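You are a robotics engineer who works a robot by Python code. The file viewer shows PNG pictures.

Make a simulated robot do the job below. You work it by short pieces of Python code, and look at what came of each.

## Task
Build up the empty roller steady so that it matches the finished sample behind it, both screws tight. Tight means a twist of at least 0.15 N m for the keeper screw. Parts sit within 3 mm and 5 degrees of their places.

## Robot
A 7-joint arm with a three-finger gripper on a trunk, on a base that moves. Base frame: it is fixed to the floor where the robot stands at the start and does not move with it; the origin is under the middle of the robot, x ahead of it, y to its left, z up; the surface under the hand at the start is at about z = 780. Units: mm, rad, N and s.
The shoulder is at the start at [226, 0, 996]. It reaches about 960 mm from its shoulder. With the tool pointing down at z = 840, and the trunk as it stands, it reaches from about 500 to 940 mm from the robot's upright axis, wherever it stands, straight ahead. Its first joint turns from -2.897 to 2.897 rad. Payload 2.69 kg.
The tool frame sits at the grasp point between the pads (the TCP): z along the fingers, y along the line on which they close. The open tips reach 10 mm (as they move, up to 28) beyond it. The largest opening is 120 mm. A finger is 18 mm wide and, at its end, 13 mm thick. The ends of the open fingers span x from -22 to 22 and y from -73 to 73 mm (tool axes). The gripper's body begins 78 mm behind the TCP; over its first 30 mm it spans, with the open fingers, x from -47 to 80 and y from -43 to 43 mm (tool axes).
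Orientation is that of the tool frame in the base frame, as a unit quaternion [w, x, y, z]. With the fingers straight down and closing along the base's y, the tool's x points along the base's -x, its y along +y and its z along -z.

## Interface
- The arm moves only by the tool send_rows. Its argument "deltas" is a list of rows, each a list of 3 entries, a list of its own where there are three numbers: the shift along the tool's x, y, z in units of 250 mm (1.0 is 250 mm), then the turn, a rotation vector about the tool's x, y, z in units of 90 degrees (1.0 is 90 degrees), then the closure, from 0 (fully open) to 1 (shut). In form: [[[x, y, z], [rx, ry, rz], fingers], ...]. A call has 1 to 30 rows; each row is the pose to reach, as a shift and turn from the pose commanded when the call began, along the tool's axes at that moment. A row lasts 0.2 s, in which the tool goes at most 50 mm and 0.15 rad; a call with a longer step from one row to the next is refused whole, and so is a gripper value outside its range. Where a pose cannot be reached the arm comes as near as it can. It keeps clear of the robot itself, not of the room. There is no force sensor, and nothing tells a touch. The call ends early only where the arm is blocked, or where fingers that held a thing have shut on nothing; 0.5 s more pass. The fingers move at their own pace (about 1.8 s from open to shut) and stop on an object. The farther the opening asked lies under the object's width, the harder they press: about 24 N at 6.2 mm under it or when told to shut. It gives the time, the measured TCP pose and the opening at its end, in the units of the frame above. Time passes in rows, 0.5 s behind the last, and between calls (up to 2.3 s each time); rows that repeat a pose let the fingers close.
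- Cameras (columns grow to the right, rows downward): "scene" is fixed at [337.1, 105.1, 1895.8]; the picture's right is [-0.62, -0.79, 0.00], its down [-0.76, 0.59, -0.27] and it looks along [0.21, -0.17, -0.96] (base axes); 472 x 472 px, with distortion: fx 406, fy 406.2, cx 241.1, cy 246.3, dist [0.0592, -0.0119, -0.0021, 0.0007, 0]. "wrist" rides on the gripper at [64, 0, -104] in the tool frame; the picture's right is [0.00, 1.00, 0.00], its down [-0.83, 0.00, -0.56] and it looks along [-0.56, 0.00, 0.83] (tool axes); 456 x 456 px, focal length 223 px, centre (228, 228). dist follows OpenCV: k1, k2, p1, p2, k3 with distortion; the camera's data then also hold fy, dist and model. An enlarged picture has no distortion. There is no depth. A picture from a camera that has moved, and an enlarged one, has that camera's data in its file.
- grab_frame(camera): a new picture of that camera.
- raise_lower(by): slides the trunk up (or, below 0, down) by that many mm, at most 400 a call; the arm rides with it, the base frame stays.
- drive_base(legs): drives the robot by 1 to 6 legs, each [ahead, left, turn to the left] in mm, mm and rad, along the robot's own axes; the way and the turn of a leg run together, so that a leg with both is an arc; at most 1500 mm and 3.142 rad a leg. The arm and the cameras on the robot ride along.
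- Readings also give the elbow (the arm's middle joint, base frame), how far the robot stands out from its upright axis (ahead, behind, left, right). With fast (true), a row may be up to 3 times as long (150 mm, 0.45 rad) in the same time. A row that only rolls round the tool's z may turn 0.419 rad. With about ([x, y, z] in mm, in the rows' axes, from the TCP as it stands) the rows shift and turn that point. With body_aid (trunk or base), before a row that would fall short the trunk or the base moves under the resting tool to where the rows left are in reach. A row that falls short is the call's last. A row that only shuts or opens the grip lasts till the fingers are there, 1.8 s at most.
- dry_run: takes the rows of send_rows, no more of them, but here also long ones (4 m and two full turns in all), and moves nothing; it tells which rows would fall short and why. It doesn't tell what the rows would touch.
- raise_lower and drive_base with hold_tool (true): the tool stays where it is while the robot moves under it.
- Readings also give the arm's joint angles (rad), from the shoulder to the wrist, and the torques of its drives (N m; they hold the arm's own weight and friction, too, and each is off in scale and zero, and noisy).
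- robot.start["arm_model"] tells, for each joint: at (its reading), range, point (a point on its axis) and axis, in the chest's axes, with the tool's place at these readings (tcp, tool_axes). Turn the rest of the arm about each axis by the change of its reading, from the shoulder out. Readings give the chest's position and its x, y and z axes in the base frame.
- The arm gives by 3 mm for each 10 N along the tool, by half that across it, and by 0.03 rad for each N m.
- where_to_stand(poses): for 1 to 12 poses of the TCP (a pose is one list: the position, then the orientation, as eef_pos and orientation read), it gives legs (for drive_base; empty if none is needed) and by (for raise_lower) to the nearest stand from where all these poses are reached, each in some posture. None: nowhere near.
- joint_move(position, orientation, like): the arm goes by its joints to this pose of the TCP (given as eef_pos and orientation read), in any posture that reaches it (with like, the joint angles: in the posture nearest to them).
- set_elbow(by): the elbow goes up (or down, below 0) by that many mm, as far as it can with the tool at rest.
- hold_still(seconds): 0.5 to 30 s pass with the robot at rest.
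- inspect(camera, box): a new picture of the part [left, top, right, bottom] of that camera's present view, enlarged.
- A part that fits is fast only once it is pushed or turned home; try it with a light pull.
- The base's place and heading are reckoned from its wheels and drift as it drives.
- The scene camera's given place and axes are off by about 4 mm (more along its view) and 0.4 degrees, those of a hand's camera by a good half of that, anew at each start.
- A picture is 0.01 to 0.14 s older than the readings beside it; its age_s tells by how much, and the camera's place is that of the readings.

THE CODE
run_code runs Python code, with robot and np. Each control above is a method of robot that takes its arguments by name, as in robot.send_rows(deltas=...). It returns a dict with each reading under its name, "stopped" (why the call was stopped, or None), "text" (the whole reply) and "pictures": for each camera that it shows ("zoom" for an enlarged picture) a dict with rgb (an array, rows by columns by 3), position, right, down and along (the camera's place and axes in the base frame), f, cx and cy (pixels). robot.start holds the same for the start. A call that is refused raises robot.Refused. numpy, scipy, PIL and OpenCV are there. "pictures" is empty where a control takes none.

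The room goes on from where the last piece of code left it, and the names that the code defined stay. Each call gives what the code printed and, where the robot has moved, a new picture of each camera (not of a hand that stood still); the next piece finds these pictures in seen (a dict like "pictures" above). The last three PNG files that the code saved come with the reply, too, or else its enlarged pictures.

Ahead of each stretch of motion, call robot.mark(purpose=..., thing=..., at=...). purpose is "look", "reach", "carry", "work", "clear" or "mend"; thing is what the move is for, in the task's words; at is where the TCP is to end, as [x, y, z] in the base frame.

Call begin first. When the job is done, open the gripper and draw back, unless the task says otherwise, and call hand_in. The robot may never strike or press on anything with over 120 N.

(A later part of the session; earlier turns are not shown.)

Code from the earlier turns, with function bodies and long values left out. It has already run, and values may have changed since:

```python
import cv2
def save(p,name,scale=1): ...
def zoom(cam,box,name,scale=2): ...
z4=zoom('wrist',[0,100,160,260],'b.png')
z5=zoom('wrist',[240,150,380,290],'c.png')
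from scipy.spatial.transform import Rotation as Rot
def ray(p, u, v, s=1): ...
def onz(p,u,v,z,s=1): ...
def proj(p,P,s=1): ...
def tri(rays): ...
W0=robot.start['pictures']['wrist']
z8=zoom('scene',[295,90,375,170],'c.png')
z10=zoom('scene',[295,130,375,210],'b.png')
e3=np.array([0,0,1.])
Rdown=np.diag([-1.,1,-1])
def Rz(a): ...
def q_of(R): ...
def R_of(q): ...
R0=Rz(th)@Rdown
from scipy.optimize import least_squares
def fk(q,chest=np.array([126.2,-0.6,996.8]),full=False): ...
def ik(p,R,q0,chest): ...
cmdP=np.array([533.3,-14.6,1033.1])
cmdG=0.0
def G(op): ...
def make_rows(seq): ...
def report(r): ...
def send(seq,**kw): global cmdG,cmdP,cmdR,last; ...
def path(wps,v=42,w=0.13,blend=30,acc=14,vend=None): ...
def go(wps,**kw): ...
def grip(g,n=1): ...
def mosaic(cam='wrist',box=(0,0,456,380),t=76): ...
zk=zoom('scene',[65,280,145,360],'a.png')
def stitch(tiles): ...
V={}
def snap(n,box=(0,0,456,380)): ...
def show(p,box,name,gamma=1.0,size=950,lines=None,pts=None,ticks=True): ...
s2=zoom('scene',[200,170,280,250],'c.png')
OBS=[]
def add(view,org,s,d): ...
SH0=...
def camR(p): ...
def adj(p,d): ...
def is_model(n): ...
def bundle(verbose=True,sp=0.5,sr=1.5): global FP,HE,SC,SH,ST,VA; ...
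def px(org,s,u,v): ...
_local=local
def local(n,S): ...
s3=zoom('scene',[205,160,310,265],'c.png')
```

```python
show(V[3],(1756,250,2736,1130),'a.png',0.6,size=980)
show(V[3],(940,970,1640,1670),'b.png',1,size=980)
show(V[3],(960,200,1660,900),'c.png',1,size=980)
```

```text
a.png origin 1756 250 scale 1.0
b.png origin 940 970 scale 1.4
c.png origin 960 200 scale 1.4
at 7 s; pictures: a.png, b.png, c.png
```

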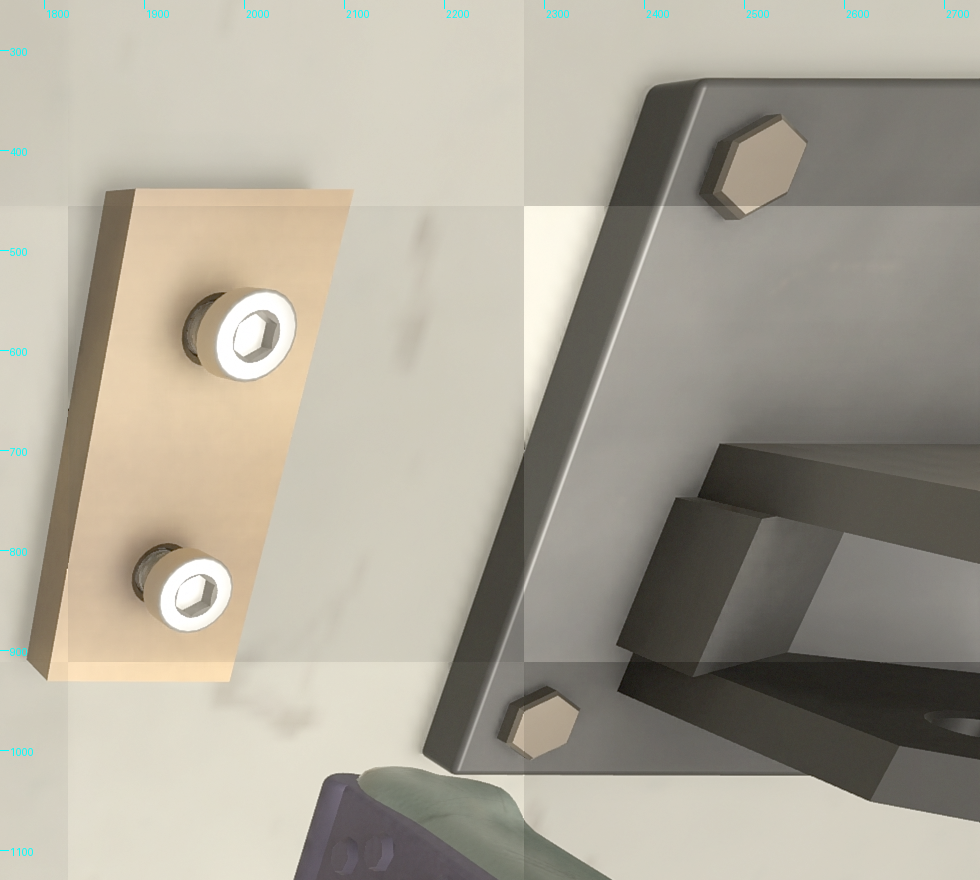

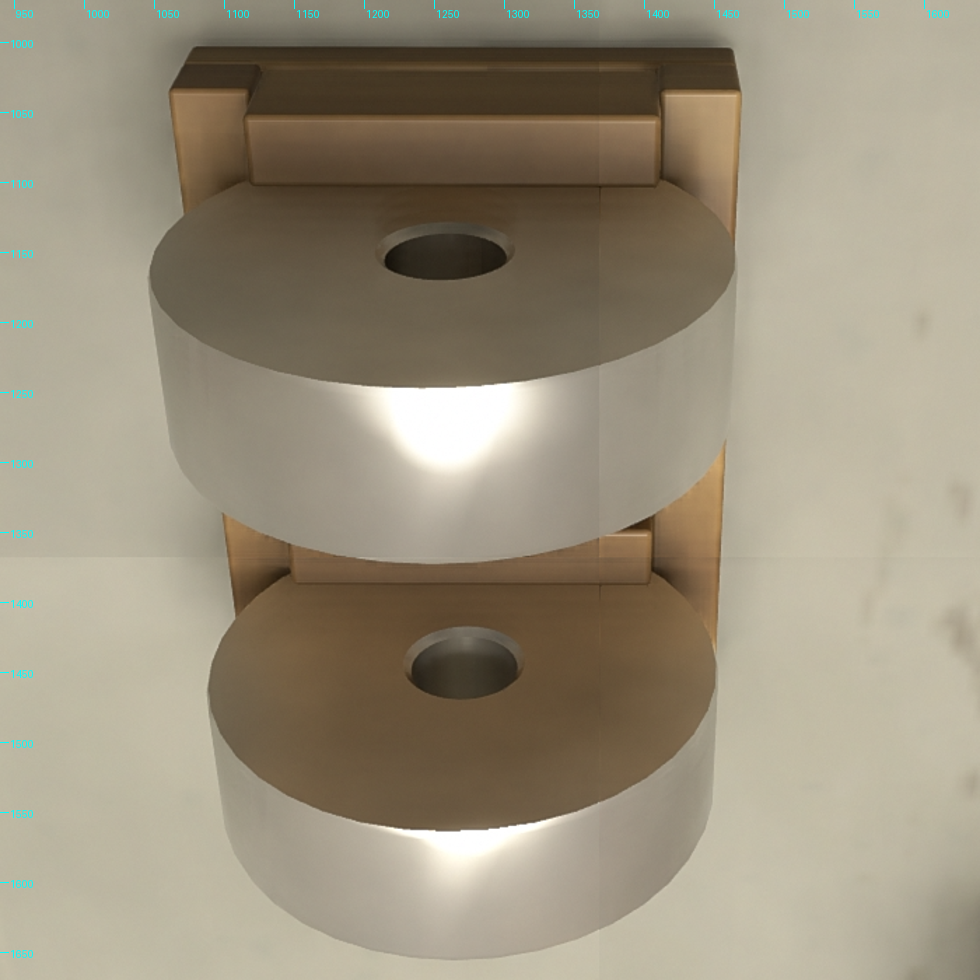

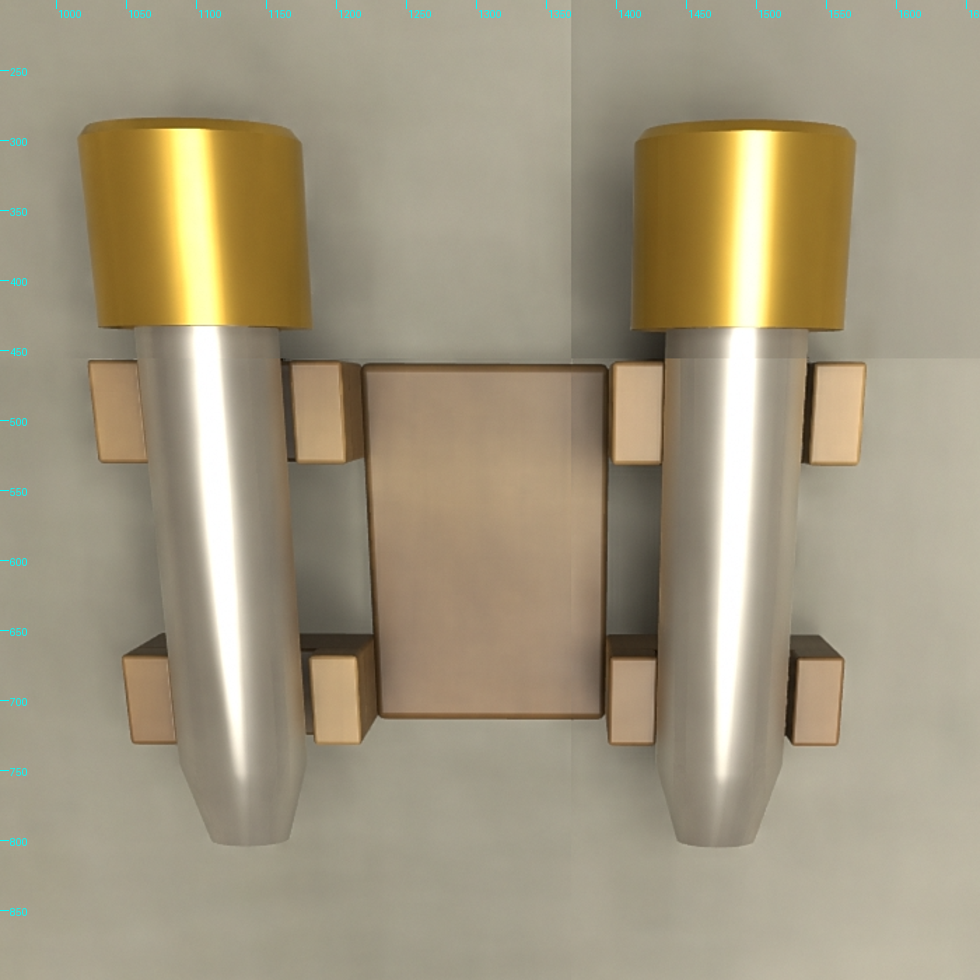

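```python
add(3,(1756,250),1,{'R_boltf':(764,167),'R_boltr':(545,727),'R_c_1_b_o':(720,444),'R_c_4_b_o':(617,691),'R_c_4_s_o':(870,801),'R_c_3_s_o':(899,746),'sb_frt':(136,188),'sb_flt':(354,189),'sb_rrt':(48,681),'sb_rlt':(230,682),'sb_frb':(106,191),'sb_rrb':(27,657),'scr1':(256,335),'scr2':(196,595)})
add(2,(0,780),1.2,{'sb_frt':(618,173),'sb_flt':(823,174),'sb_rlt':(932,575),'sb_frb':(663,150),'sb_flb':(860,150),'sb_rlb':(960,539),'scr1':(706,318),'pr_a':(290,206),'pr_b':(307,263),'pr_c':(330,372),'pr_d':(366,372),'pr_e':(383,422),'rr_a':(59,667),'rr_b':(89,692),'rr_c':(381,693),'rol1':(184,798)})
add(3,(960,200),1.4,{'pr_a':(866,363),'pr_b':(861,464),'pr_c':(796,657),'pr_d':(844,657),'pr_e':(838,744)})
add(3,(940,970),1.4,{'rr_a':(170,91),'rr_b':(246,116),'rr_c':(659,117),'rol1':(445,250),'rol2':(464,661)})
add(1,(0,750),1.4,{'sb_flt':(135,349),'sb_rlt':(271,726),'sb_flb':(200,323),'sb_rlb':(325,689),'scr2':(69,668)})
V['z10']=z10;V['z8']=z8;V['s3']=s3
add('z10',(0,0),2,{'scr1':(229,590),'scr2':(142,459),'sb_rrt':(154,394),'sb_rlt':(27,458),'sb_frt':(320,656),'sb_frb':(313,679),'sb_rlb':(21,483)})
add('z8',(0,0),2,{'rol1':(476,505),'rol2':(328,288),'rr_c':(385,637),'rr_b':(583,536),'rr_a':(618,536)})
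add('s3',(0,0),2,{'L_boltf':(222,669),'R_boltf':(789,373),'L_boltr':(87,430),'L_tap':(443,478),'R_tap':(551,423),'L_blk_ft':(421,534),'R_blk_ft':(612,433),'R_blk_rt':(574,369),'L_blk_rt':(382,470),'L_blk_fb':(417,576),'R_c_1_b_i':(544,367),'R_c_1_b_o':(685,296),'L_c_1_b_o':(204,544),'L_c_1_b_i':(346,470),'R_c_1_t_i':(592,263),'R_c_1_t_o':(669,223),'R_c_4_t_i':(522,143),'R_c_4_t_o':(597,106)})
bundle()
for k,v in FP.items(): print(k,v)
def circ(c,ax,r,n=64):
    ax=np.array(ax,float); ax/=np.linalg.norm(ax); u=np.cross(ax,[0.3,0.5,0.8]); u/=np.linalg.norm(u); w=np.cross(ax,u)
    t=np.linspace(0,2*np.pi,n+1); return np.array(c)+r*(np.outer(np.cos(t),u)+np.outer(np.sin(t),w))
def onplane(p,uv,P0,n):
    o,d=ray(p,*uv); return o+d*((np.array(P0)-o)@n)/(d@n)
th=np.radians(ST[3]); e1=np.array([np.cos(th),np.sin(th),0]); e2=np.array([-np.sin(th),np.cos(th),0])
for n,pp in (('rol1',[(149,270),(737,270),(440,388)]),('rol2',[(208,690),(717,690),(460,831)])):
    for uv in pp:
        P=onplane(VA[3],px((940,970),1.4,*uv),FP[n],e1)-FP[n]; print(n,P@e2,P[2],np.linalg.norm(P))
L=[]
for n in('rol1','rol2'): L+=[circ(FP[n],e1,39.5),circ(FP[n]+24*e1,e1,39.5),circ(FP[n],e1,9.5)]
show(VA[3],(940,970,1640,1670),'b.png',1,size=980,lines=L)
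show(VA['z8'],(0,0,472,472),'c.png',1,size=944,lines=L)
```

```text
{'bl': 34.0, 'bf': 11.9, 'br': 12.0, 'bh': 41.8, 'hs': 19.0, 'cb': 62.0, 'cw': 24.0, 'c1': 30.1, 'c2': 39.3, 'c3': 65.7, 'c4': 74.6, 'sh': 61.8, 'ct': 71.7, 'tw': 13.1, 'hh': 52.0, 'ba1': -10.7, 'ba2': 80.2, 'bb': 103.0, 'bth': 4.6, 'cwb': 25.9}
ST [ 615.5  -176.4   799.4    -9.63] +- [1.93 1.85 2.14 0.1 ]
HE [-0.21  1.07  0.8   2.38 -2.08  3.  ] +- [1.77 1.84 1.95 1.24 1.45 1.64]
SC [-0.52  1.39 -2.91 -4.93 -2.78  2.13]
2 rms 0.72 worst R_hole_1 2.2 [-0.82 -0.23  0.08  0.12 -1.31  0.97]
1 rms 0.65 worst R_boltf 1.3 [ 0.42 -0.13  0.19  0.5  -0.59 -0.  ]
s2 rms 0.96 worst L_c_1_t_o 1.8 
3 rms 0.47 worst R_boltr 0.9 [ 0.31  0.44 -0.23 -0.29  1.66 -0.54]
z10 rms 1.02 worst sb_frb 2.0 
z8 rms 0.9 worst rol1 1.7 
s3 rms 0.57 worst R_c_1_t_i 1.2 
pr_a [ 568.29 -427.59  810.05]
pr_b [ 577.75 -429.23  811.94]
pr_c [ 596.76 -438.54  810.64]
pr_d [ 597.88 -432.62  810.02]
pr_e [ 607.22 -434.36  811.18]
rol1 [ 666.83 -499.59  833.44]
rol2 [ 736.6  -511.6   832.01]
rr_a [ 647.85 -538.3   804.8 ]
rr_b [ 650.73 -526.42  812.87]
rr_c [ 660.85 -468.63  812.31]
sb_flb [ 580.   -339.54  785.83]
sb_flt [ 580.03 -339.83  801.14]
sb_frb [ 574.01 -375.4   785.47]
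sb_frt [ 573.95 -375.24  801.01]
sb_rlb [ 659.15 -353.75  784.69]
sb_rlt [ 658.85 -353.1   801.34]
sb_rrt [ 652.68 -388.67  801.75]
scr1 [ 596.47 -360.98  819.09]
scr2 [ 636.03 -367.55  819.06]
rol1 -39.08119077125341 6.271525709631305 39.5812014323172
rol1 39.38641437254689 5.954535778884065 39.83398214424436
rol1 1.9716058634380909 39.03604743382289 39.08580597782799
rol2 -39.059320830091956 7.440515826945671 39.76168783488805
rol2 39.557761888942 7.3089869545722195 40.227326731518446
rol2 1.7658717527417473 39.629779092811305 39.66910251054535
b.png origin 940 970 scale 1.4
c.png origin 0 0 scale 2.0
at 7 s; pictures: b.png, c.png
```

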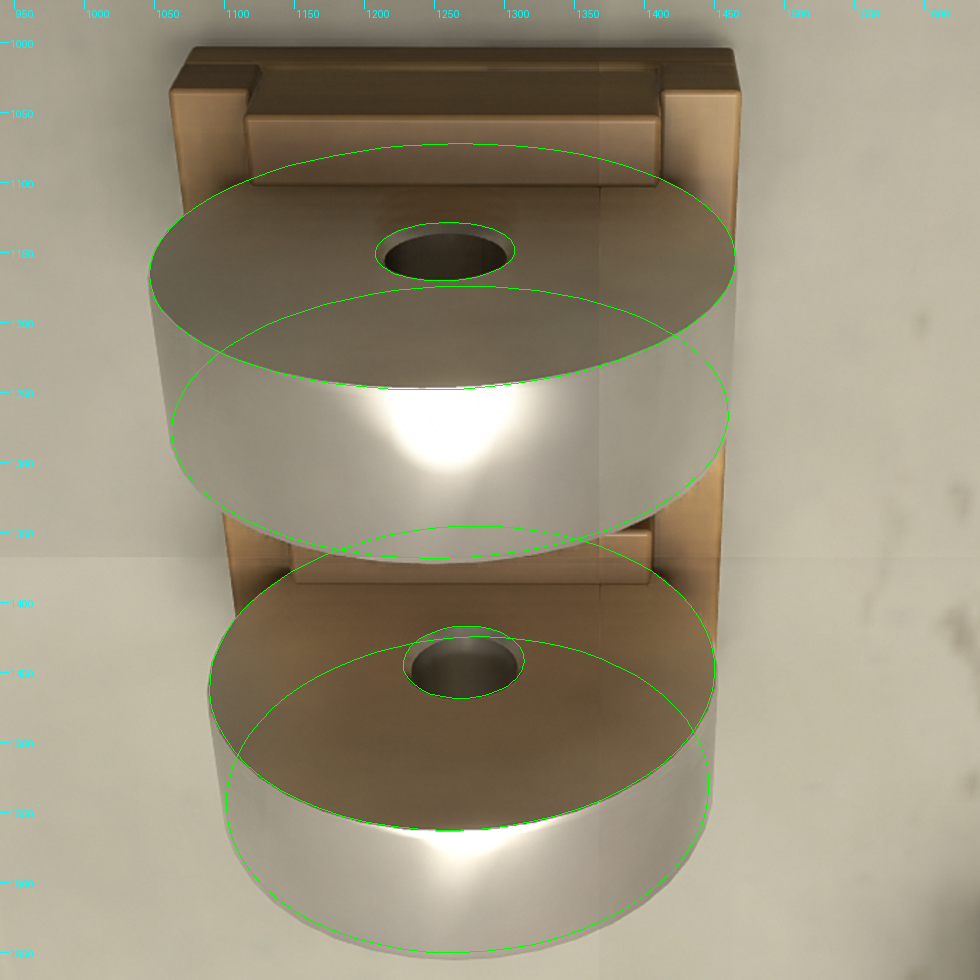

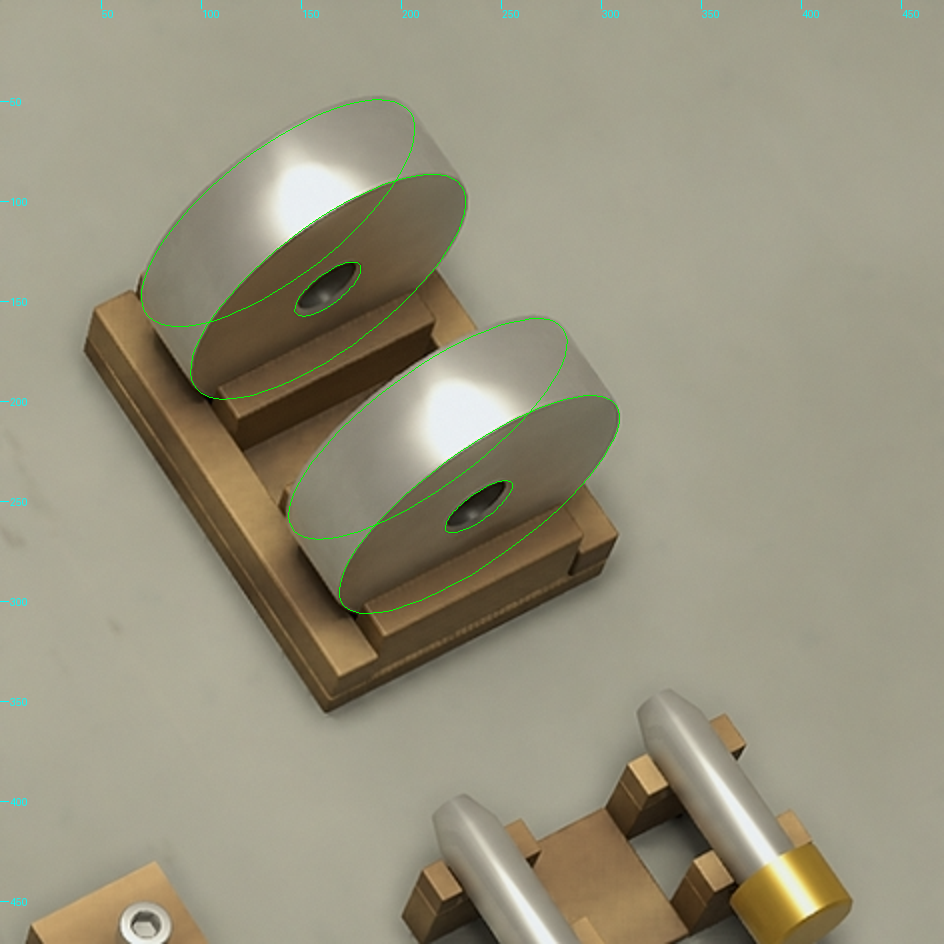

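```python
for k in (2,3):
    Rm=R_of(V[k]['ori']); print(k,Rm.T@(V[k]['position']-V[k]['eef']),np.round(Rm.T@camR(V[k]),4).T.tolist())
print(Rdown.T@(W0['position']-np.array(robot.start['eef_pos'])))
Rm=R_of(V[3]['ori']); E=V[3]['eef']
L=[]
for xs,y in(((-9,9),-60),((4,22),60),((-22,-4),60)):
    L.append([E+Rm@np.array(p) for p in [(xs[0],y,-30),(xs[0],y,10),(xs[1],y,10),(xs[1],y,-30)]])
show(V[3],(150,1050,850,1750),'a.png',0.6,size=980,lines=L)
show(V[3],(1880,980,2736,1880),'b.png',0.6,size=990,lines=L)
```

```text
2 [  64.25   -0.12 -104.59] [[0.006, 1.0, -0.0004], [-0.8334, 0.0048, -0.5526], [-0.5526, 0.0037, 0.8334]]
3 [  65.56   -1.49 -104.39] [[0.0052, 1.0, 0.0011], [-0.8316, 0.0049, -0.5553], [-0.5553, 0.002, 0.8316]]
[  65.5    0.6 -105.7]
a.png origin 150 1050 scale 1.4
b.png origin 1880 980 scale 1.1
at 7 s; pictures: a.png, b.png
```

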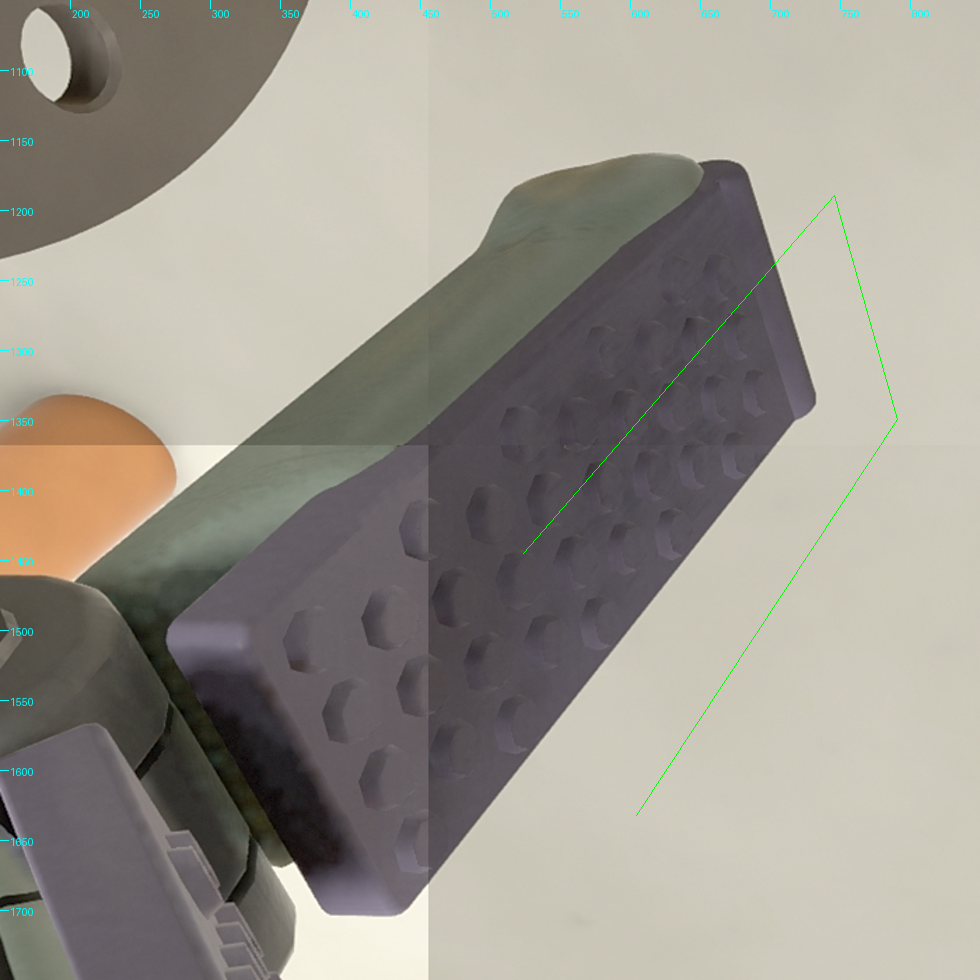

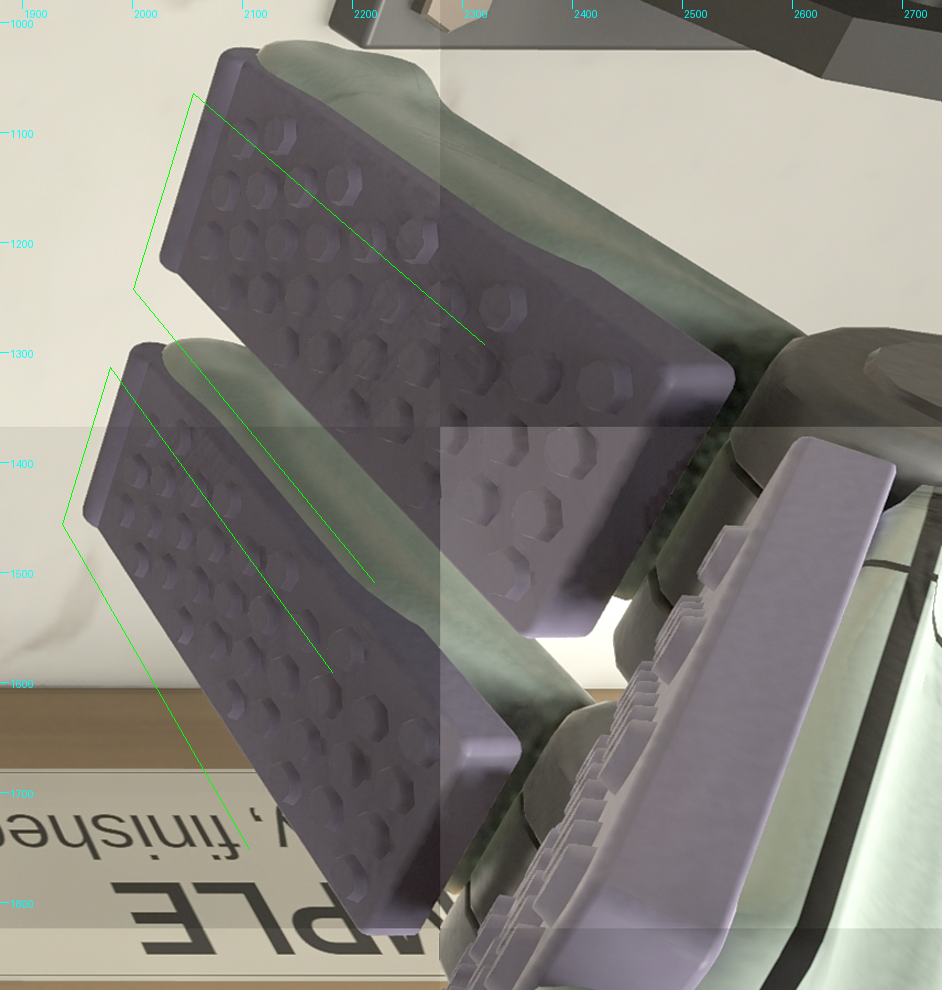

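```python
g=robot.grab_frame(camera='wrist'); print({k:v for k,v in g.items() if k!='pictures'}, g['pictures']['wrist']['position'],V[3]['position'])
CT=np.array([64.4,0,-104.4]); CR=np.array([[0.0048,1,0.0003],[-0.8322,0.004,-0.5545],[-0.5545,0.0025,0.8322]]).T
u_,_,vt_=np.linalg.svd(CR); CR=u_@vt_
TOOLCAM=dict(position=CT,right=CR[:,0],down=CR[:,1],along=CR[:,2],f=1338.5,cx=1367.5,cy=1367.5)
TIPS=[((9,-61,10),(684,1168)),((-9,-61,10),(734,1343)),((22.3,61,10),(2082,1025)),((4,61,10),(2024,1221)),((-4,61,10),(2000,1294)),((-22.3,61,10),(1954,1453))]
TABLE=['sb_flb','sb_frb','sb_rlb']
def bundle(verbose=True,sp=0.6,sr=1.5):
    global SH,ST,HE,SC,VA,FP,TC,e1,e2,th,R0,PV
    wv=sorted({o[0] for o in OBS if not isinstance(o[0],str)}); ks=list(SH0)
    fp=sorted({o[1] for o in OBS if not is_model(o[1])}); fp=[n for n in fp if len({o[0] for o in OBS if o[1]==n})>1]
    f0=[tri([ray(V[o[0]],o[2],o[3]) for o in OBS if o[1]==n])[0] for n in fp]
    x0=np.r_[[SH[k] for k in ks],ST,HE,SC,np.zeros(6*len(wv)),np.ravel(f0)]
    byv={}
    for o in OBS:
        if is_model(o[1]) or o[1] in fp: byv.setdefault(o[0],[]).append(o)
    def unpack(x):
        S=dict(zip(ks,x)); i=len(ks); st=x[i:i+4]; he=x[i+4:i+10]; sc=x[i+10:i+16]; pv=x[i+16:i+16+6*len(wv)].reshape(-1,6); F=dict(zip(fp,x[i+16+6*len(wv):].reshape(-1,3)))
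        return S,st,he,sc,pv,F
    def f(x,ret=False):
        S,st,he,sc,pv,F=unpack(x); Rs=Rz(np.radians(st[3])); res=[]; cams={}; rr={}
        for k,os in byv.items():
            c=adj(V[k],sc if isinstance(k,str) else he+pv[wv.index(k)]); cams[k]=c
            P=np.array([Rs@local(o[1],S)+st[:3] if is_model(o[1]) else F[o[1]] for o in os])
            e=proj(c,P)-np.array([o[2:] for o in os]); res.append(e.ravel()/0.8); rr[k]=e
        tp=proj(adj(TOOLCAM,he),np.array([t[0] for t in TIPS],float))-np.array([t[1] for t in TIPS])
        if ret: return cams,rr,tp
        res+= [he/np.r_[2.5,2.5,6,[4.]*3],sc/np.r_[4,4,10,[7.]*3],(pv/np.r_[[sp]*3,[sr]*3]).ravel(),tp.ravel()/7,np.array([(F[n][2]-780)/2 for n in TABLE])]
        return np.concatenate(res)
    s=least_squares(f,x0,loss='soft_l1',f_scale=3); SH,ST,HE,SC,pv,FP=unpack(s.x); VA,rr,tp=f(s.x,True); PV=dict(zip(wv,pv))
    sd=np.sqrt(np.diag(np.linalg.inv(s.jac.T@s.jac))); i=len(ks); TC=adj(TOOLCAM,HE)
    th=np.radians(ST[3]); e1=np.array([np.cos(th),np.sin(th),0]); e2=np.array([-np.sin(th),np.cos(th),0]); R0=Rz(th)@Rdown
    if verbose:
        print({k:round(float(v),1) for k,v in SH.items()}); print('ST',ST,'+-',sd[i:i+4]); print('HE',HE,'+-',sd[i+4:i+10],'cam in tool',TC['position']); print('SC',SC,'tips',tp.ravel().round(0))
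        for k in byv:
            e=np.linalg.norm(rr[k],axis=1); print(k,'rms',round(float(np.sqrt((e**2).mean())),2),'worst',byv[k][e.argmax()][1],round(float(e.max()),1), pv[wv.index(k)] if k in wv else '')
bundle()
for k,v in FP.items(): print(k,v)
def toolpose(c):
    R=camR(c)@camR(TC).T; return c['position']-R@TC['position'],R
for k in (2,3):
    P,R=toolpose(VA[k]); print(k,P-V[k]['cmdP'],1000*Rot.from_matrix(R@V[k]['cmdR'].T).as_rotvec())
```

```text
{'stopped': None, 'text': 'taken', 'taken': ''} [ 563.5 -461.7 1068.8] [ 563.5 -461.7 1068.8]
{'bl': 34.0, 'bf': 11.9, 'br': 12.0, 'bh': 41.8, 'hs': 19.1, 'cb': 62.1, 'cw': 24.0, 'c1': 30.2, 'c2': 39.3, 'c3': 65.8, 'c4': 74.7, 'sh': 61.9, 'ct': 71.8, 'tw': 13.1, 'hh': 52.1, 'ba1': -10.7, 'ba2': 80.4, 'bb': 103.2, 'bth': 4.6, 'cwb': 26.0}
ST [ 618.04 -175.85  794.58   -9.63] +- [0.57 0.5  0.76 0.1 ]
HE [ 0.59  0.65  5.64  2.41 -2.23  2.87] +- [0.34 0.31 0.53 1.23 1.41 1.58] cam in tool [  60.73    0.61 -100.07]
SC [-2.03  1.33  0.05 -4.87 -3.28  2.02] tips [-2.  2.  0. -4.  1.  2.  0.  0.  1.  2.  0. -3.]
2 rms 0.72 worst R_hole_1 2.2 [-0.75 -0.31  0.1   0.08 -1.01  1.  ]
1 rms 0.64 worst R_boltf 1.3 [ 0.47 -0.19  0.2   0.44 -0.55  0.03]
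s2 rms 0.96 worst L_c_1_t_o 1.7 
3 rms 0.47 worst R_boltr 0.9 [ 0.21  0.52 -0.15 -0.21  1.22 -0.75]
z10 rms 1.02 worst sb_frb 1.9 
z8 rms 0.9 worst rol1 1.7 
s3 rms 0.57 worst R_c_1_t_i 1.2 
pr_a [ 570.78 -427.41  805.3 ]
pr_b [ 580.25 -429.05  807.2 ]
pr_c [ 599.29 -438.38  805.89]
pr_d [ 600.41 -432.45  805.26]
pr_e [ 609.77 -434.19  806.42]
rol1 [ 669.5  -499.53  828.7 ]
rol2 [ 739.4  -511.56  827.29]
rr_a [ 650.5  -538.36  799.97]
rr_b [ 653.38 -526.44  808.07]
rr_c [ 663.5  -468.52  807.54]
sb_flb [ 582.52 -339.33  780.9 ]
sb_flt [ 582.53 -339.53  796.36]
sb_frb [ 576.5  -375.15  780.67]
sb_frt [ 576.44 -374.99  796.25]
sb_rlb [ 661.75 -353.44  779.92]
sb_rlt [ 661.47 -352.82  796.56]
sb_rrt [ 655.3  -388.44  796.97]
scr1 [ 598.99 -360.71  814.36]
scr2 [ 638.61 -367.29  814.32]
2 [-0.63 -1.18 -1.92] [2.7  2.08 1.3 ]
3 [-2.48 -2.08 -0.12] [ 1.52 -1.3   1.01]
at 7 s; pictures: none, as the robot has not moved
```

```python
OFF=np.array([1.5,1.3,0.6])
C1=FP['rol1']+12.5*e1; C1[2]=828
T=C1+[0,0,5]
robot.mark(purpose='reach',thing='roller',at=T.tolist())
r=go([(T+OFF+[0,0,75],R0,G(106)),(T+OFF,R0,G(100))],v=36,vend=9)
snap(4)
show(V[4],(0,0,2736,2280),'a.png',0.7,size=1000)
s4=zoom('scene',[295,85,375,165],'c.png')
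```

```text
t 8.5 stop None pos [682.2, -500.5, 832.5] err [-1.13 -0.18 -1.1 ] rot err mrad [-1.82  2.16  1.88] open 99.1
  q [1.408, 1.672, -1.48, 1.627, -1.466, 1.656, -2.751] tau [-0.56, 19.58, 10.58, -0.14, 0.1, -0.16, -0.19]
a.png origin 0 0 scale 0.3654970760233918
at 9 s; pictures: scene, wrist, a.png, c.png
```

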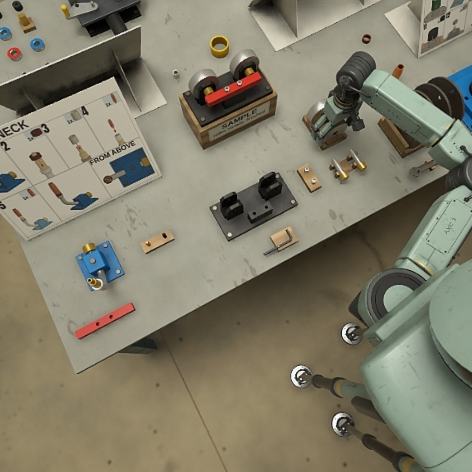

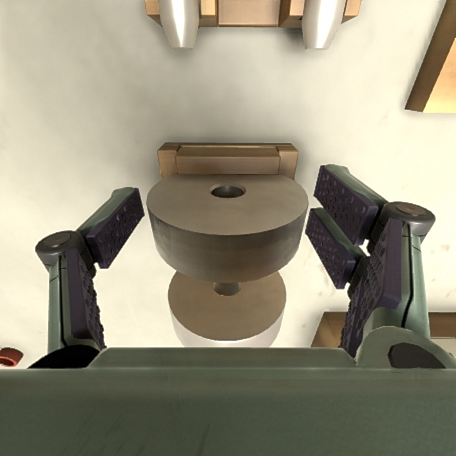

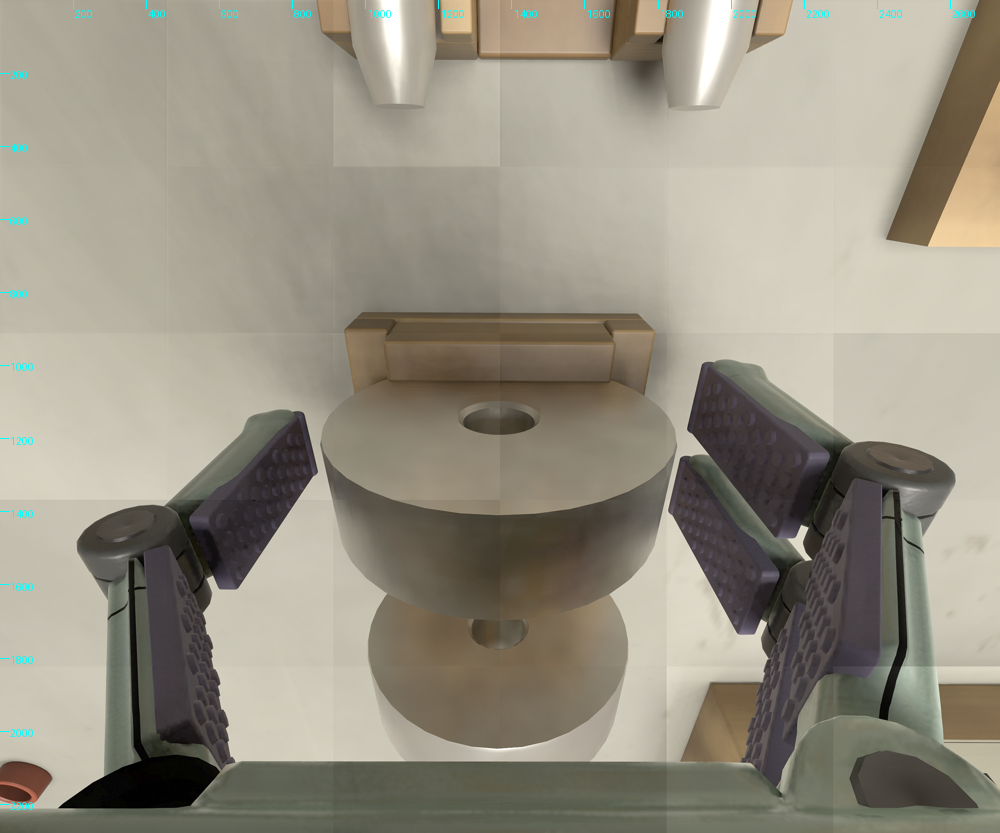

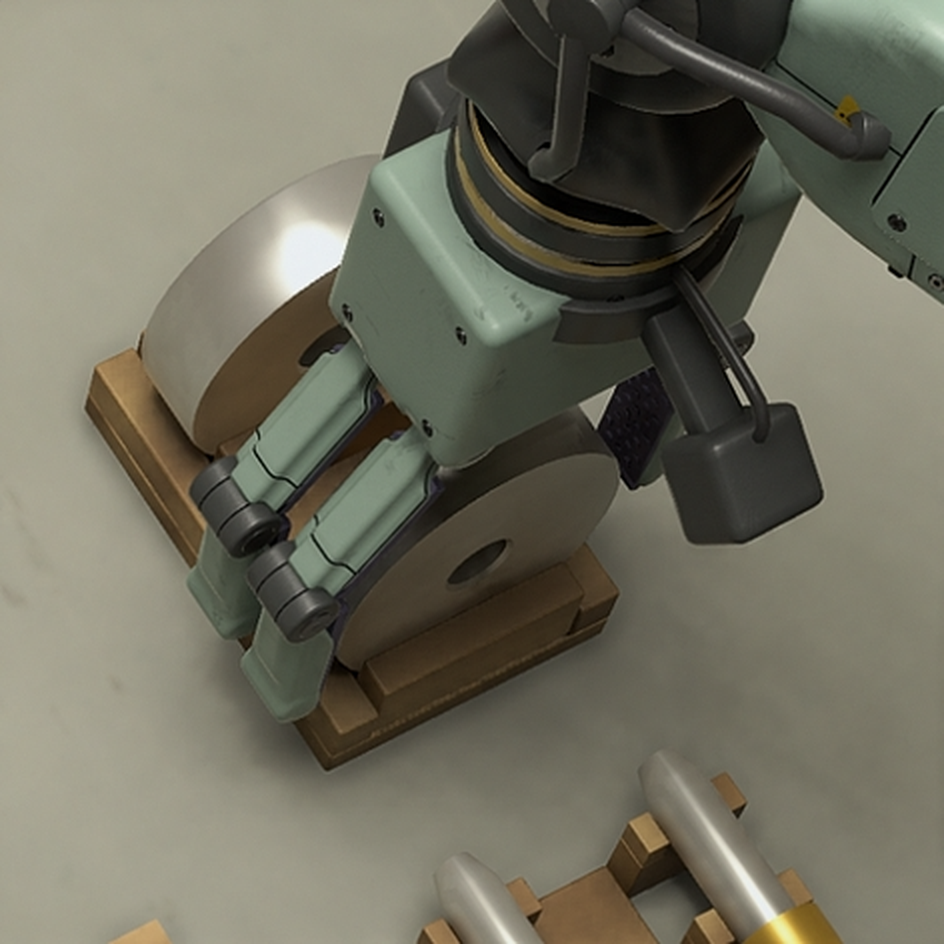

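```python
def SP(a,b,h): return ST[:3]+a*e1+b*e2+h*e3
robot.mark(purpose='reach',thing='roller',at=T.tolist())
r=grip(G(70))
am=(SH['c2']+SH['c3'])/2
TL=SP(am,SH['cb'],SH['hh']+5); print(TL)
if 74<r['opening']<82:
    robot.mark(purpose='carry',thing='roller',at=TL.tolist())
    r=go([(cmdP+[0,0,105],R0,cmdG),(TL+OFF+[0,0,82],R0,cmdG)],v=40,blend=45,acc=12,vend=10)
    snap(5)
    show(V[5],(0,0,2736,2280),'a.png',0.6,size=1000)
```

```text
t 9.5 stop None pos [682.2, -500.2, 832.6] err [-1.13  0.12 -1.  ] rot err mrad [-1.82  2.16  3.87] open 79.0
  q [1.408, 1.672, -1.48, 1.628, -1.466, 1.656, -2.751] tau [-0.11, 19.48, 10.39, -0.54, -0.09, -0.07, -0.22]
[ 680.23 -123.39  851.65]
t 12.9 stop None pos [682.6, -122.6, 934.1] err [ 0.87 -0.51 -0.15] rot err mrad [-3.82  2.33  1.88] open 79.0
  q [0.829, 1.937, -1.379, 1.862, -1.164, 1.642, -1.895] tau [0.09, 18.02, 13.01, -3.41, 0.02, -0.25, -0.19]
a.png origin 0 0 scale 0.3654970760233918
at 13 s; pictures: scene, wrist, a.png
```

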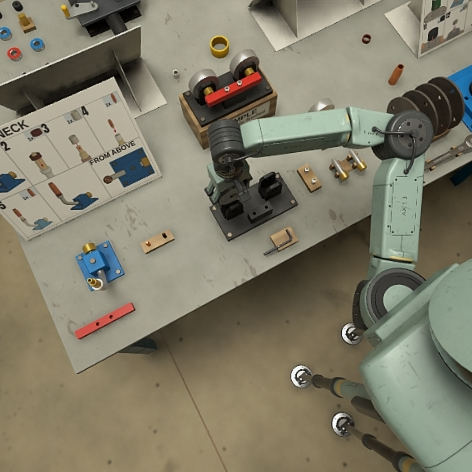

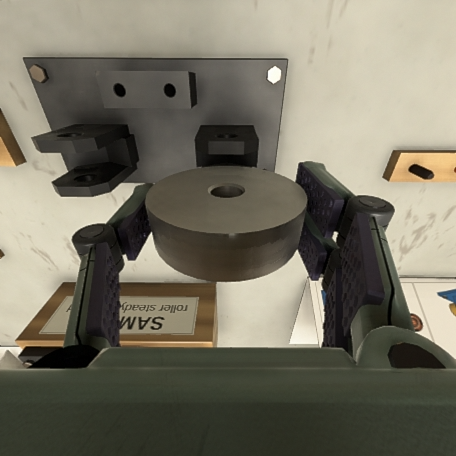

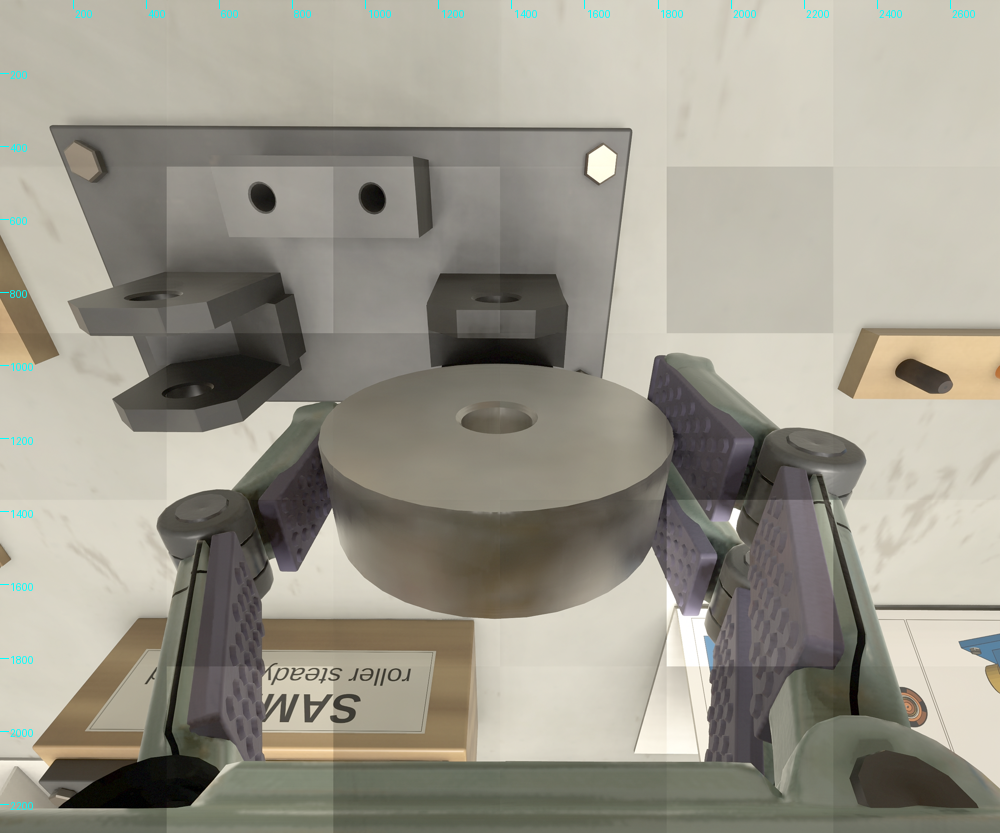

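```python
from scipy.ndimage import map_coordinates, gaussian_filter
def grads(p):
    if '_g' not in p:
        im=np.log(np.asarray(p['rgb']).astype(np.float32)+12)
        gx=np.zeros_like(im); gy=np.zeros_like(im)
        gx[:,1:-1]=(im[:,2:]-im[:,:-2])/2; gy[1:-1]=(im[2:]-im[:-2])/2
        if im.shape[0]>1000:
            for s in range(456,2736,456):
                gx[:,s-1]=gx[:,s-2]; gx[:,s]=gx[:,s+1]; gy[s-1]=gy[s-2]; gy[s]=gy[s+1]
        p['_g']=(cv2.GaussianBlur(gx,(0,0),1.2).astype(np.float16),cv2.GaussianBlur(gy,(0,0),1.2).astype(np.float16))
    return [g.astype(np.float32) for g in p['_g']]
def fit_edges(p,uvfun,x0,prior=None,radii=(14,8,5,3,3),thr=0.012,verbose=True):
    """uvfun(x)-> list of Nx2 pixel polylines"""
    gx,gy=grads(p); x=np.array(x0,float); H,W=gx.shape[:2]
    for rad in radii:
        cs=uvfun(x); U=np.concatenate(cs); Tn=np.concatenate([np.gradient(c,axis=0) for c in cs]); Tn/=np.linalg.norm(Tn,axis=1)[:,None]+1e-9; N=np.c_[-Tn[:,1],Tn[:,0]]
        d=np.arange(-rad,rad+.01,.25); S=(U[:,None]+d[None,:,None]*N[:,None]).astype(np.float32)
        a=cv2.remap(gx,S[...,0],S[...,1],cv2.INTER_LINEAR); b=cv2.remap(gy,S[...,0],S[...,1],cv2.INTER_LINEAR)
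        gn=np.linalg.norm(a*N[:,None,0,None]+b*N[:,None,1,None],axis=2); gt=np.linalg.norm(a*Tn[:,None,0,None]+b*Tn[:,None,1,None],axis=2)
        sc=(gn-gt)*np.exp(-0.5*(d/rad)**2); j=sc.argmax(1); ok=(sc.max(1)>thr)&(j>0)&(j<len(d)-1)
        E=U+d[j,None]*N
        def f(y):
            e=((np.concatenate(uvfun(y))-E)*N).sum(1)[ok]
            return e if prior is None else np.r_[e,prior(y)]
        s=least_squares(f,x,loss='cauchy',f_scale=max(0.8,rad/5),diff_step=None); x=s.x
    e=s.fun[:ok.sum()]; inl=np.abs(e)<1.5
    sd=np.sqrt(np.diag(np.linalg.pinv(s.jac.T@s.jac)))
    if verbose: print('edges',len(U),'found',ok.sum(),'inliers',inl.sum(),'rms',round(float(e[inl].std()),2),'x',x,'sd',sd)
    return x,E[ok][inl]
def seg(A,B,step=1.5,m=0.8):
    A=np.array(A,float);B=np.array(B,float);L=np.linalg.norm(B-A); t=np.linspace(m/L,1-m/L,max(3,int(L/step))); return A+np.outer(t,B-A)
def steady_edges(block=True,rear='LR',front='LR',holes='LR'):
    E=[]; l=lambda n:local(n,SH)
    for s in 'LR':
        for a,b in ([(1,2)] if s in front else [])+([(3,4)] if s in rear else []):
            for k in (a,b):
                E+=[seg(l(f'{s}_c_{k}_t_i'),l(f'{s}_c_{k}_t_o'))]+[seg(l(f'{s}_c_{k}_t_{o}'),l(f'{s}_c_{k}_s_{o}')) for o in 'io']
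            for o in 'io':
                for h in 'ts': E.append(seg(l(f'{s}_c_{a}_{h}_{o}'),l(f'{s}_c_{b}_{h}_{o}')))
        if s in front: E+=[seg(l(f'{s}_c_1_b_i'),l(f'{s}_c_1_b_o'))]+[seg(l(f'{s}_c_1_b_{o}'),l(f'{s}_c_1_s_{o}'),3) for o in 'io']
        if block: E+=[seg(l(f'{s}_blk_ft'),l(f'{s}_blk_rt'))]
    if block: E+=[seg(l('L_blk_ft'),l('R_blk_ft')),seg(l('L_blk_rt'),l('R_blk_rt'))]
    return E
def locate(n,radii=(14,8,5,3,3),**kw):
    E=[e@Rz(th).T+ST[:3] for e in steady_edges(**kw)]; sp=np.cumsum([len(e) for e in E])[:-1]; A=np.concatenate(E)
    x,pts=fit_edges(V[n],lambda x:np.split(proj(adj(V[n],HE+x),A),sp),np.zeros(6),prior=lambda x:x/np.r_[[1.]*3,[2.]*3],radii=radii)
    VL[n]=adj(V[n],HE+x); P,R=toolpose(VL[n]); print('tool seen',P,'minus cmd',P-V[n]['cmdP'],'rot vs cmd mrad',1000*Rot.from_matrix(R@V[n]['cmdR'].T).as_rotvec())
    return P,R,pts
VL={}
def to_st(P): return Rz(th).T@(np.array(P)-ST[:3])
def arc(c,ax,r,t0=0,t1=360,n=90,up=(0,0,-1)):
    ax=np.array(ax,float); ax/=np.linalg.norm(ax); u=np.array(up,float); u-=ax*(u@ax); u/=np.linalg.norm(u); w=np.cross(ax,u)
    t=np.radians(np.linspace(t0,t1,n)); return np.array(c)+r*(np.outer(np.cos(t),u)+np.outer(np.sin(t),w))
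RR=40.
def roller_uv(x):
    ax=np.array([1,x[3]/100,x[4]/100]); ax/=np.linalg.norm(ax)
    return [proj(TC,arc(x[:3]+ax*x[5]/2,ax,RR,n=180)),proj(TC,arc(x[:3]-ax*x[5]/2,ax,RR,-55,55,n=60))]
P5,R5,pts=locate(5,rear='R')
xr,pts2=fit_edges(V[5],roller_uv,[0,0,5,0,0,25],radii=(20,12,6,3,3))
print('roller in steady frame',to_st(P5+R5@xr[:3]),'axis',Rz(th).T@R5@[1,xr[3]/100,xr[4]/100]*100,'want',am,SH['cb'])
show(V[5],(100,300,2000,1800),'a.png',0.6,size=1100,pts=np.r_[pts,pts2])
show(V[4],(850,800,1900,1300),'b.png',0.8,size=1050)
```

```text
edges 546 found 527 inliers 504 rms 0.49 x [-0.17 -1.63  0.27  0.4   1.92 -0.9 ] sd [0.13 0.07 0.08 0.33 0.6  0.29]
tool seen [ 682.02 -122.7   934.5 ] minus cmd [ 0.29 -0.6   0.25] rot vs cmd mrad [-3.26  1.84  3.28]
edges 240 found 190 inliers 148 rms 0.73 x [ 2.17 -0.17  4.85  0.29 -1.64 22.1 ] sd [0.06 0.02 0.08 0.08 0.09 0.05]
roller in steady frame [ 52.01  62.91 135.06] axis [-100.     -0.03    1.76] want 52.54609277454819 62.112775565453774
a.png origin 100 300 scale 0.5789473684210527
b.png origin 850 800 scale 1.0
at 13 s; pictures: a.png, b.png
```

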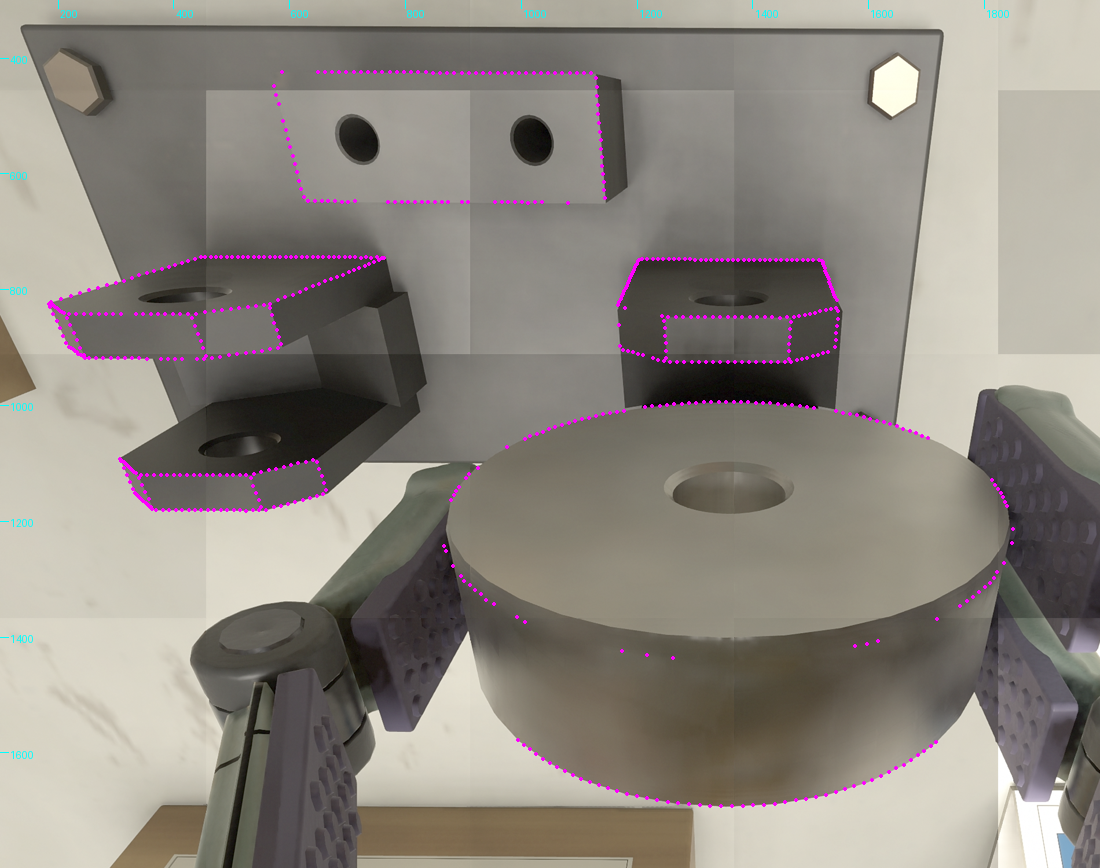

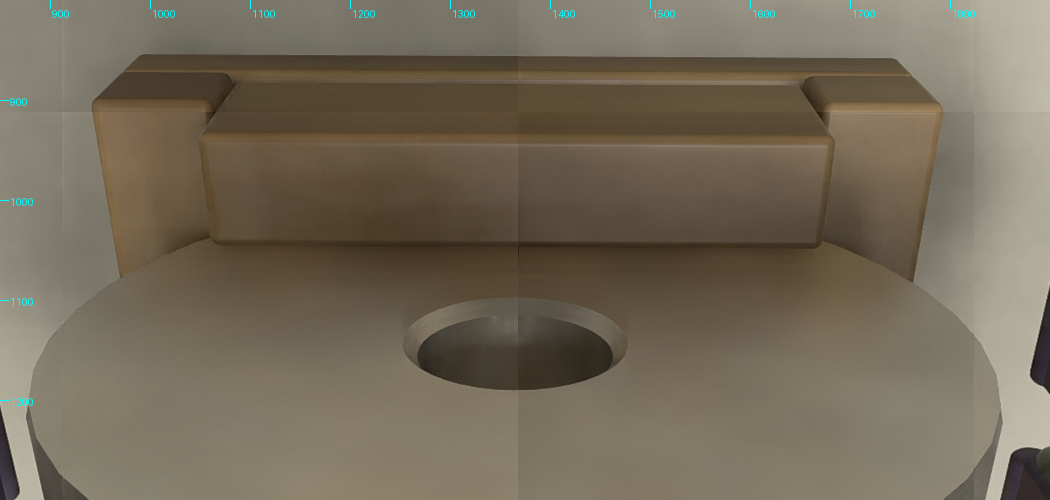

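```python
show(V[4],(2300,500,2736,800),'c.png',0.8,size=872)
add(4,(850,800),1,{'rr_a':(92,102),'rr_b':(200,137),'rr_c':(835,140),'rr_d':(943,106),'rr_e':(141,54),'rr_f':(896,58)})
add(3,(940,970),1.4,{'rr_d':(741,92),'rr_e':(193,46),'rr_f':(734,48)})
add(4,(0,0),0.3654970760233918,{'sb_rrt':(928.5,246),'sb_rrb':(886.3,239)})
def add_synth(n,names):
    for nm in names: 
        u=proj(VL[n],Rz(th)@local(nm,SH)+ST[:3])[0]; OBS.append((n,nm,u[0],u[1]))
add_synth(5,['L_blk_ft','R_blk_ft','L_c_1_t_o','L_c_1_b_o','R_c_1_t_o','R_c_1_b_o','R_c_4_t_o','R_c_4_t_i'])
bundle()
for RR in (39.5,40):
    for n in (4,5):
        xr,pts2=fit_edges(V[n],roller_uv,[1.5,-.2,5.5,0,0,25],radii=(25,20,12,6,3,3))
        if n==4:
            P4,R4=toolpose(VA[4]); c=P4+R4@xr[:3]; ax=R4@np.array([1,xr[3]/100,xr[4]/100])
            def f3(x): 
                a=ax+x[3]/100*e2+x[4]/100*e3; a/=np.linalg.norm(a)
                return [proj(VA[3],arc(x[:3]+a*x[5]/2,a,RR,-125,125,n=150,up=(0,0,1))),proj(VA[3],arc(x[:3]-a*x[5]/2,a,RR,-70,70,n=60,up=(0,0,1)))]
            x3,_=fit_edges(V[3],f3,np.r_[c,0,0,25]); print(RR,'view4',c,'view3',x3[:3])
show(V[5],(800,900,1900,1800),'a.png',0.6,size=1100,pts=pts2)
```

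```text
c.png origin 2300 500 scale 2.0
{'bl': 34.0, 'bf': 11.9, 'br': 12.0, 'bh': 41.8, 'hs': 19.1, 'cb': 62.1, 'cw': 24.0, 'c1': 30.2, 'c2': 39.3, 'c3': 65.8, 'c4': 74.8, 'sh': 61.9, 'ct': 71.8, 'tw': 13.1, 'hh': 52.1, 'ba1': -10.7, 'ba2': 80.4, 'bb': 103.2, 'bth': 4.6, 'cwb': 26.0}
ST [ 618.55 -176.06  794.97   -9.65] +- [0.49 0.42 0.64 0.08]
HE [ 0.58  0.59  5.71  2.05 -2.13  2.86] +- [0.33 0.3  0.52 1.04 1.19 1.33] cam in tool [ 60.75   0.6  -99.98]
SC [-2.3   1.19 -0.57 -4.47 -3.24  2.5 ] tips [-2.  2. -0. -4.  1.  2.  0.  0.  1.  2.  1. -3.]
2 rms 0.72 worst R_hole_1 2.2 [-0.83  0.22 -0.13 -0.27 -1.4   1.37]
1 rms 0.65 worst R_boltf 1.3 [ 0.47  0.26  0.02 -0.05 -1.08  0.24]
s2 rms 0.96 worst L_c_1_t_o 1.7 
3 rms 0.65 worst sb_rrb 1.3 [-0.    1.06 -0.39 -0.24  0.85 -0.26]
z10 rms 1.02 worst sb_frb 2.0 
z8 rms 0.94 worst rol1 1.7 
s3 rms 0.57 worst R_c_1_t_i 1.2 
4 rms 0.41 worst rr_b 0.6 [ 0.37 -0.73  0.57  0.12  0.21 -0.44]
5 rms 0.13 worst L_c_1_t_o 0.2 [-0.14 -0.85  0.17  0.75  0.98 -0.61]
edges 240 found 189 inliers 184 rms 0.43 x [ 1.44  0.33  5.54  0.31 -0.01 25.  ] sd [0.03 0.01 0.05 0.05 0.06 0.04]
edges 210 found 203 inliers 202 rms 0.29 x [ 681.91 -501.93  829.47    0.04   -0.31   25.02] sd [0.1  0.05 0.19 0.09 0.13 0.06]
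39.5 view4 [ 682.1  -501.92  829.05] view3 [ 681.91 -501.93  829.47]
edges 240 found 232 inliers 228 rms 0.38 x [ 1.42 -0.16  5.7   0.25  1.07 24.97] sd [0.03 0.01 0.04 0.04 0.04 0.03]
edges 240 found 189 inliers 185 rms 0.43 x [ 0.69  0.32  6.88  0.3  -0.02 25.32] sd [0.03 0.01 0.05 0.05 0.06 0.04]
edges 210 found 203 inliers 201 rms 0.27 x [ 683.35 -502.44  826.49    0.05   -0.3    25.34] sd [0.1  0.05 0.19 0.09 0.13 0.06]
40 view4 [ 682.84 -502.05  827.72] view3 [ 683.35 -502.44  826.49]
edges 240 found 232 inliers 228 rms 0.38 x [ 0.67 -0.18  7.04  0.24  1.07 25.29] sd [0.03 0.01 0.04 0.04 0.04 0.03]
a.png origin 800 900 scale 1.0
at 13 s; pictures: c.png, a.png
```

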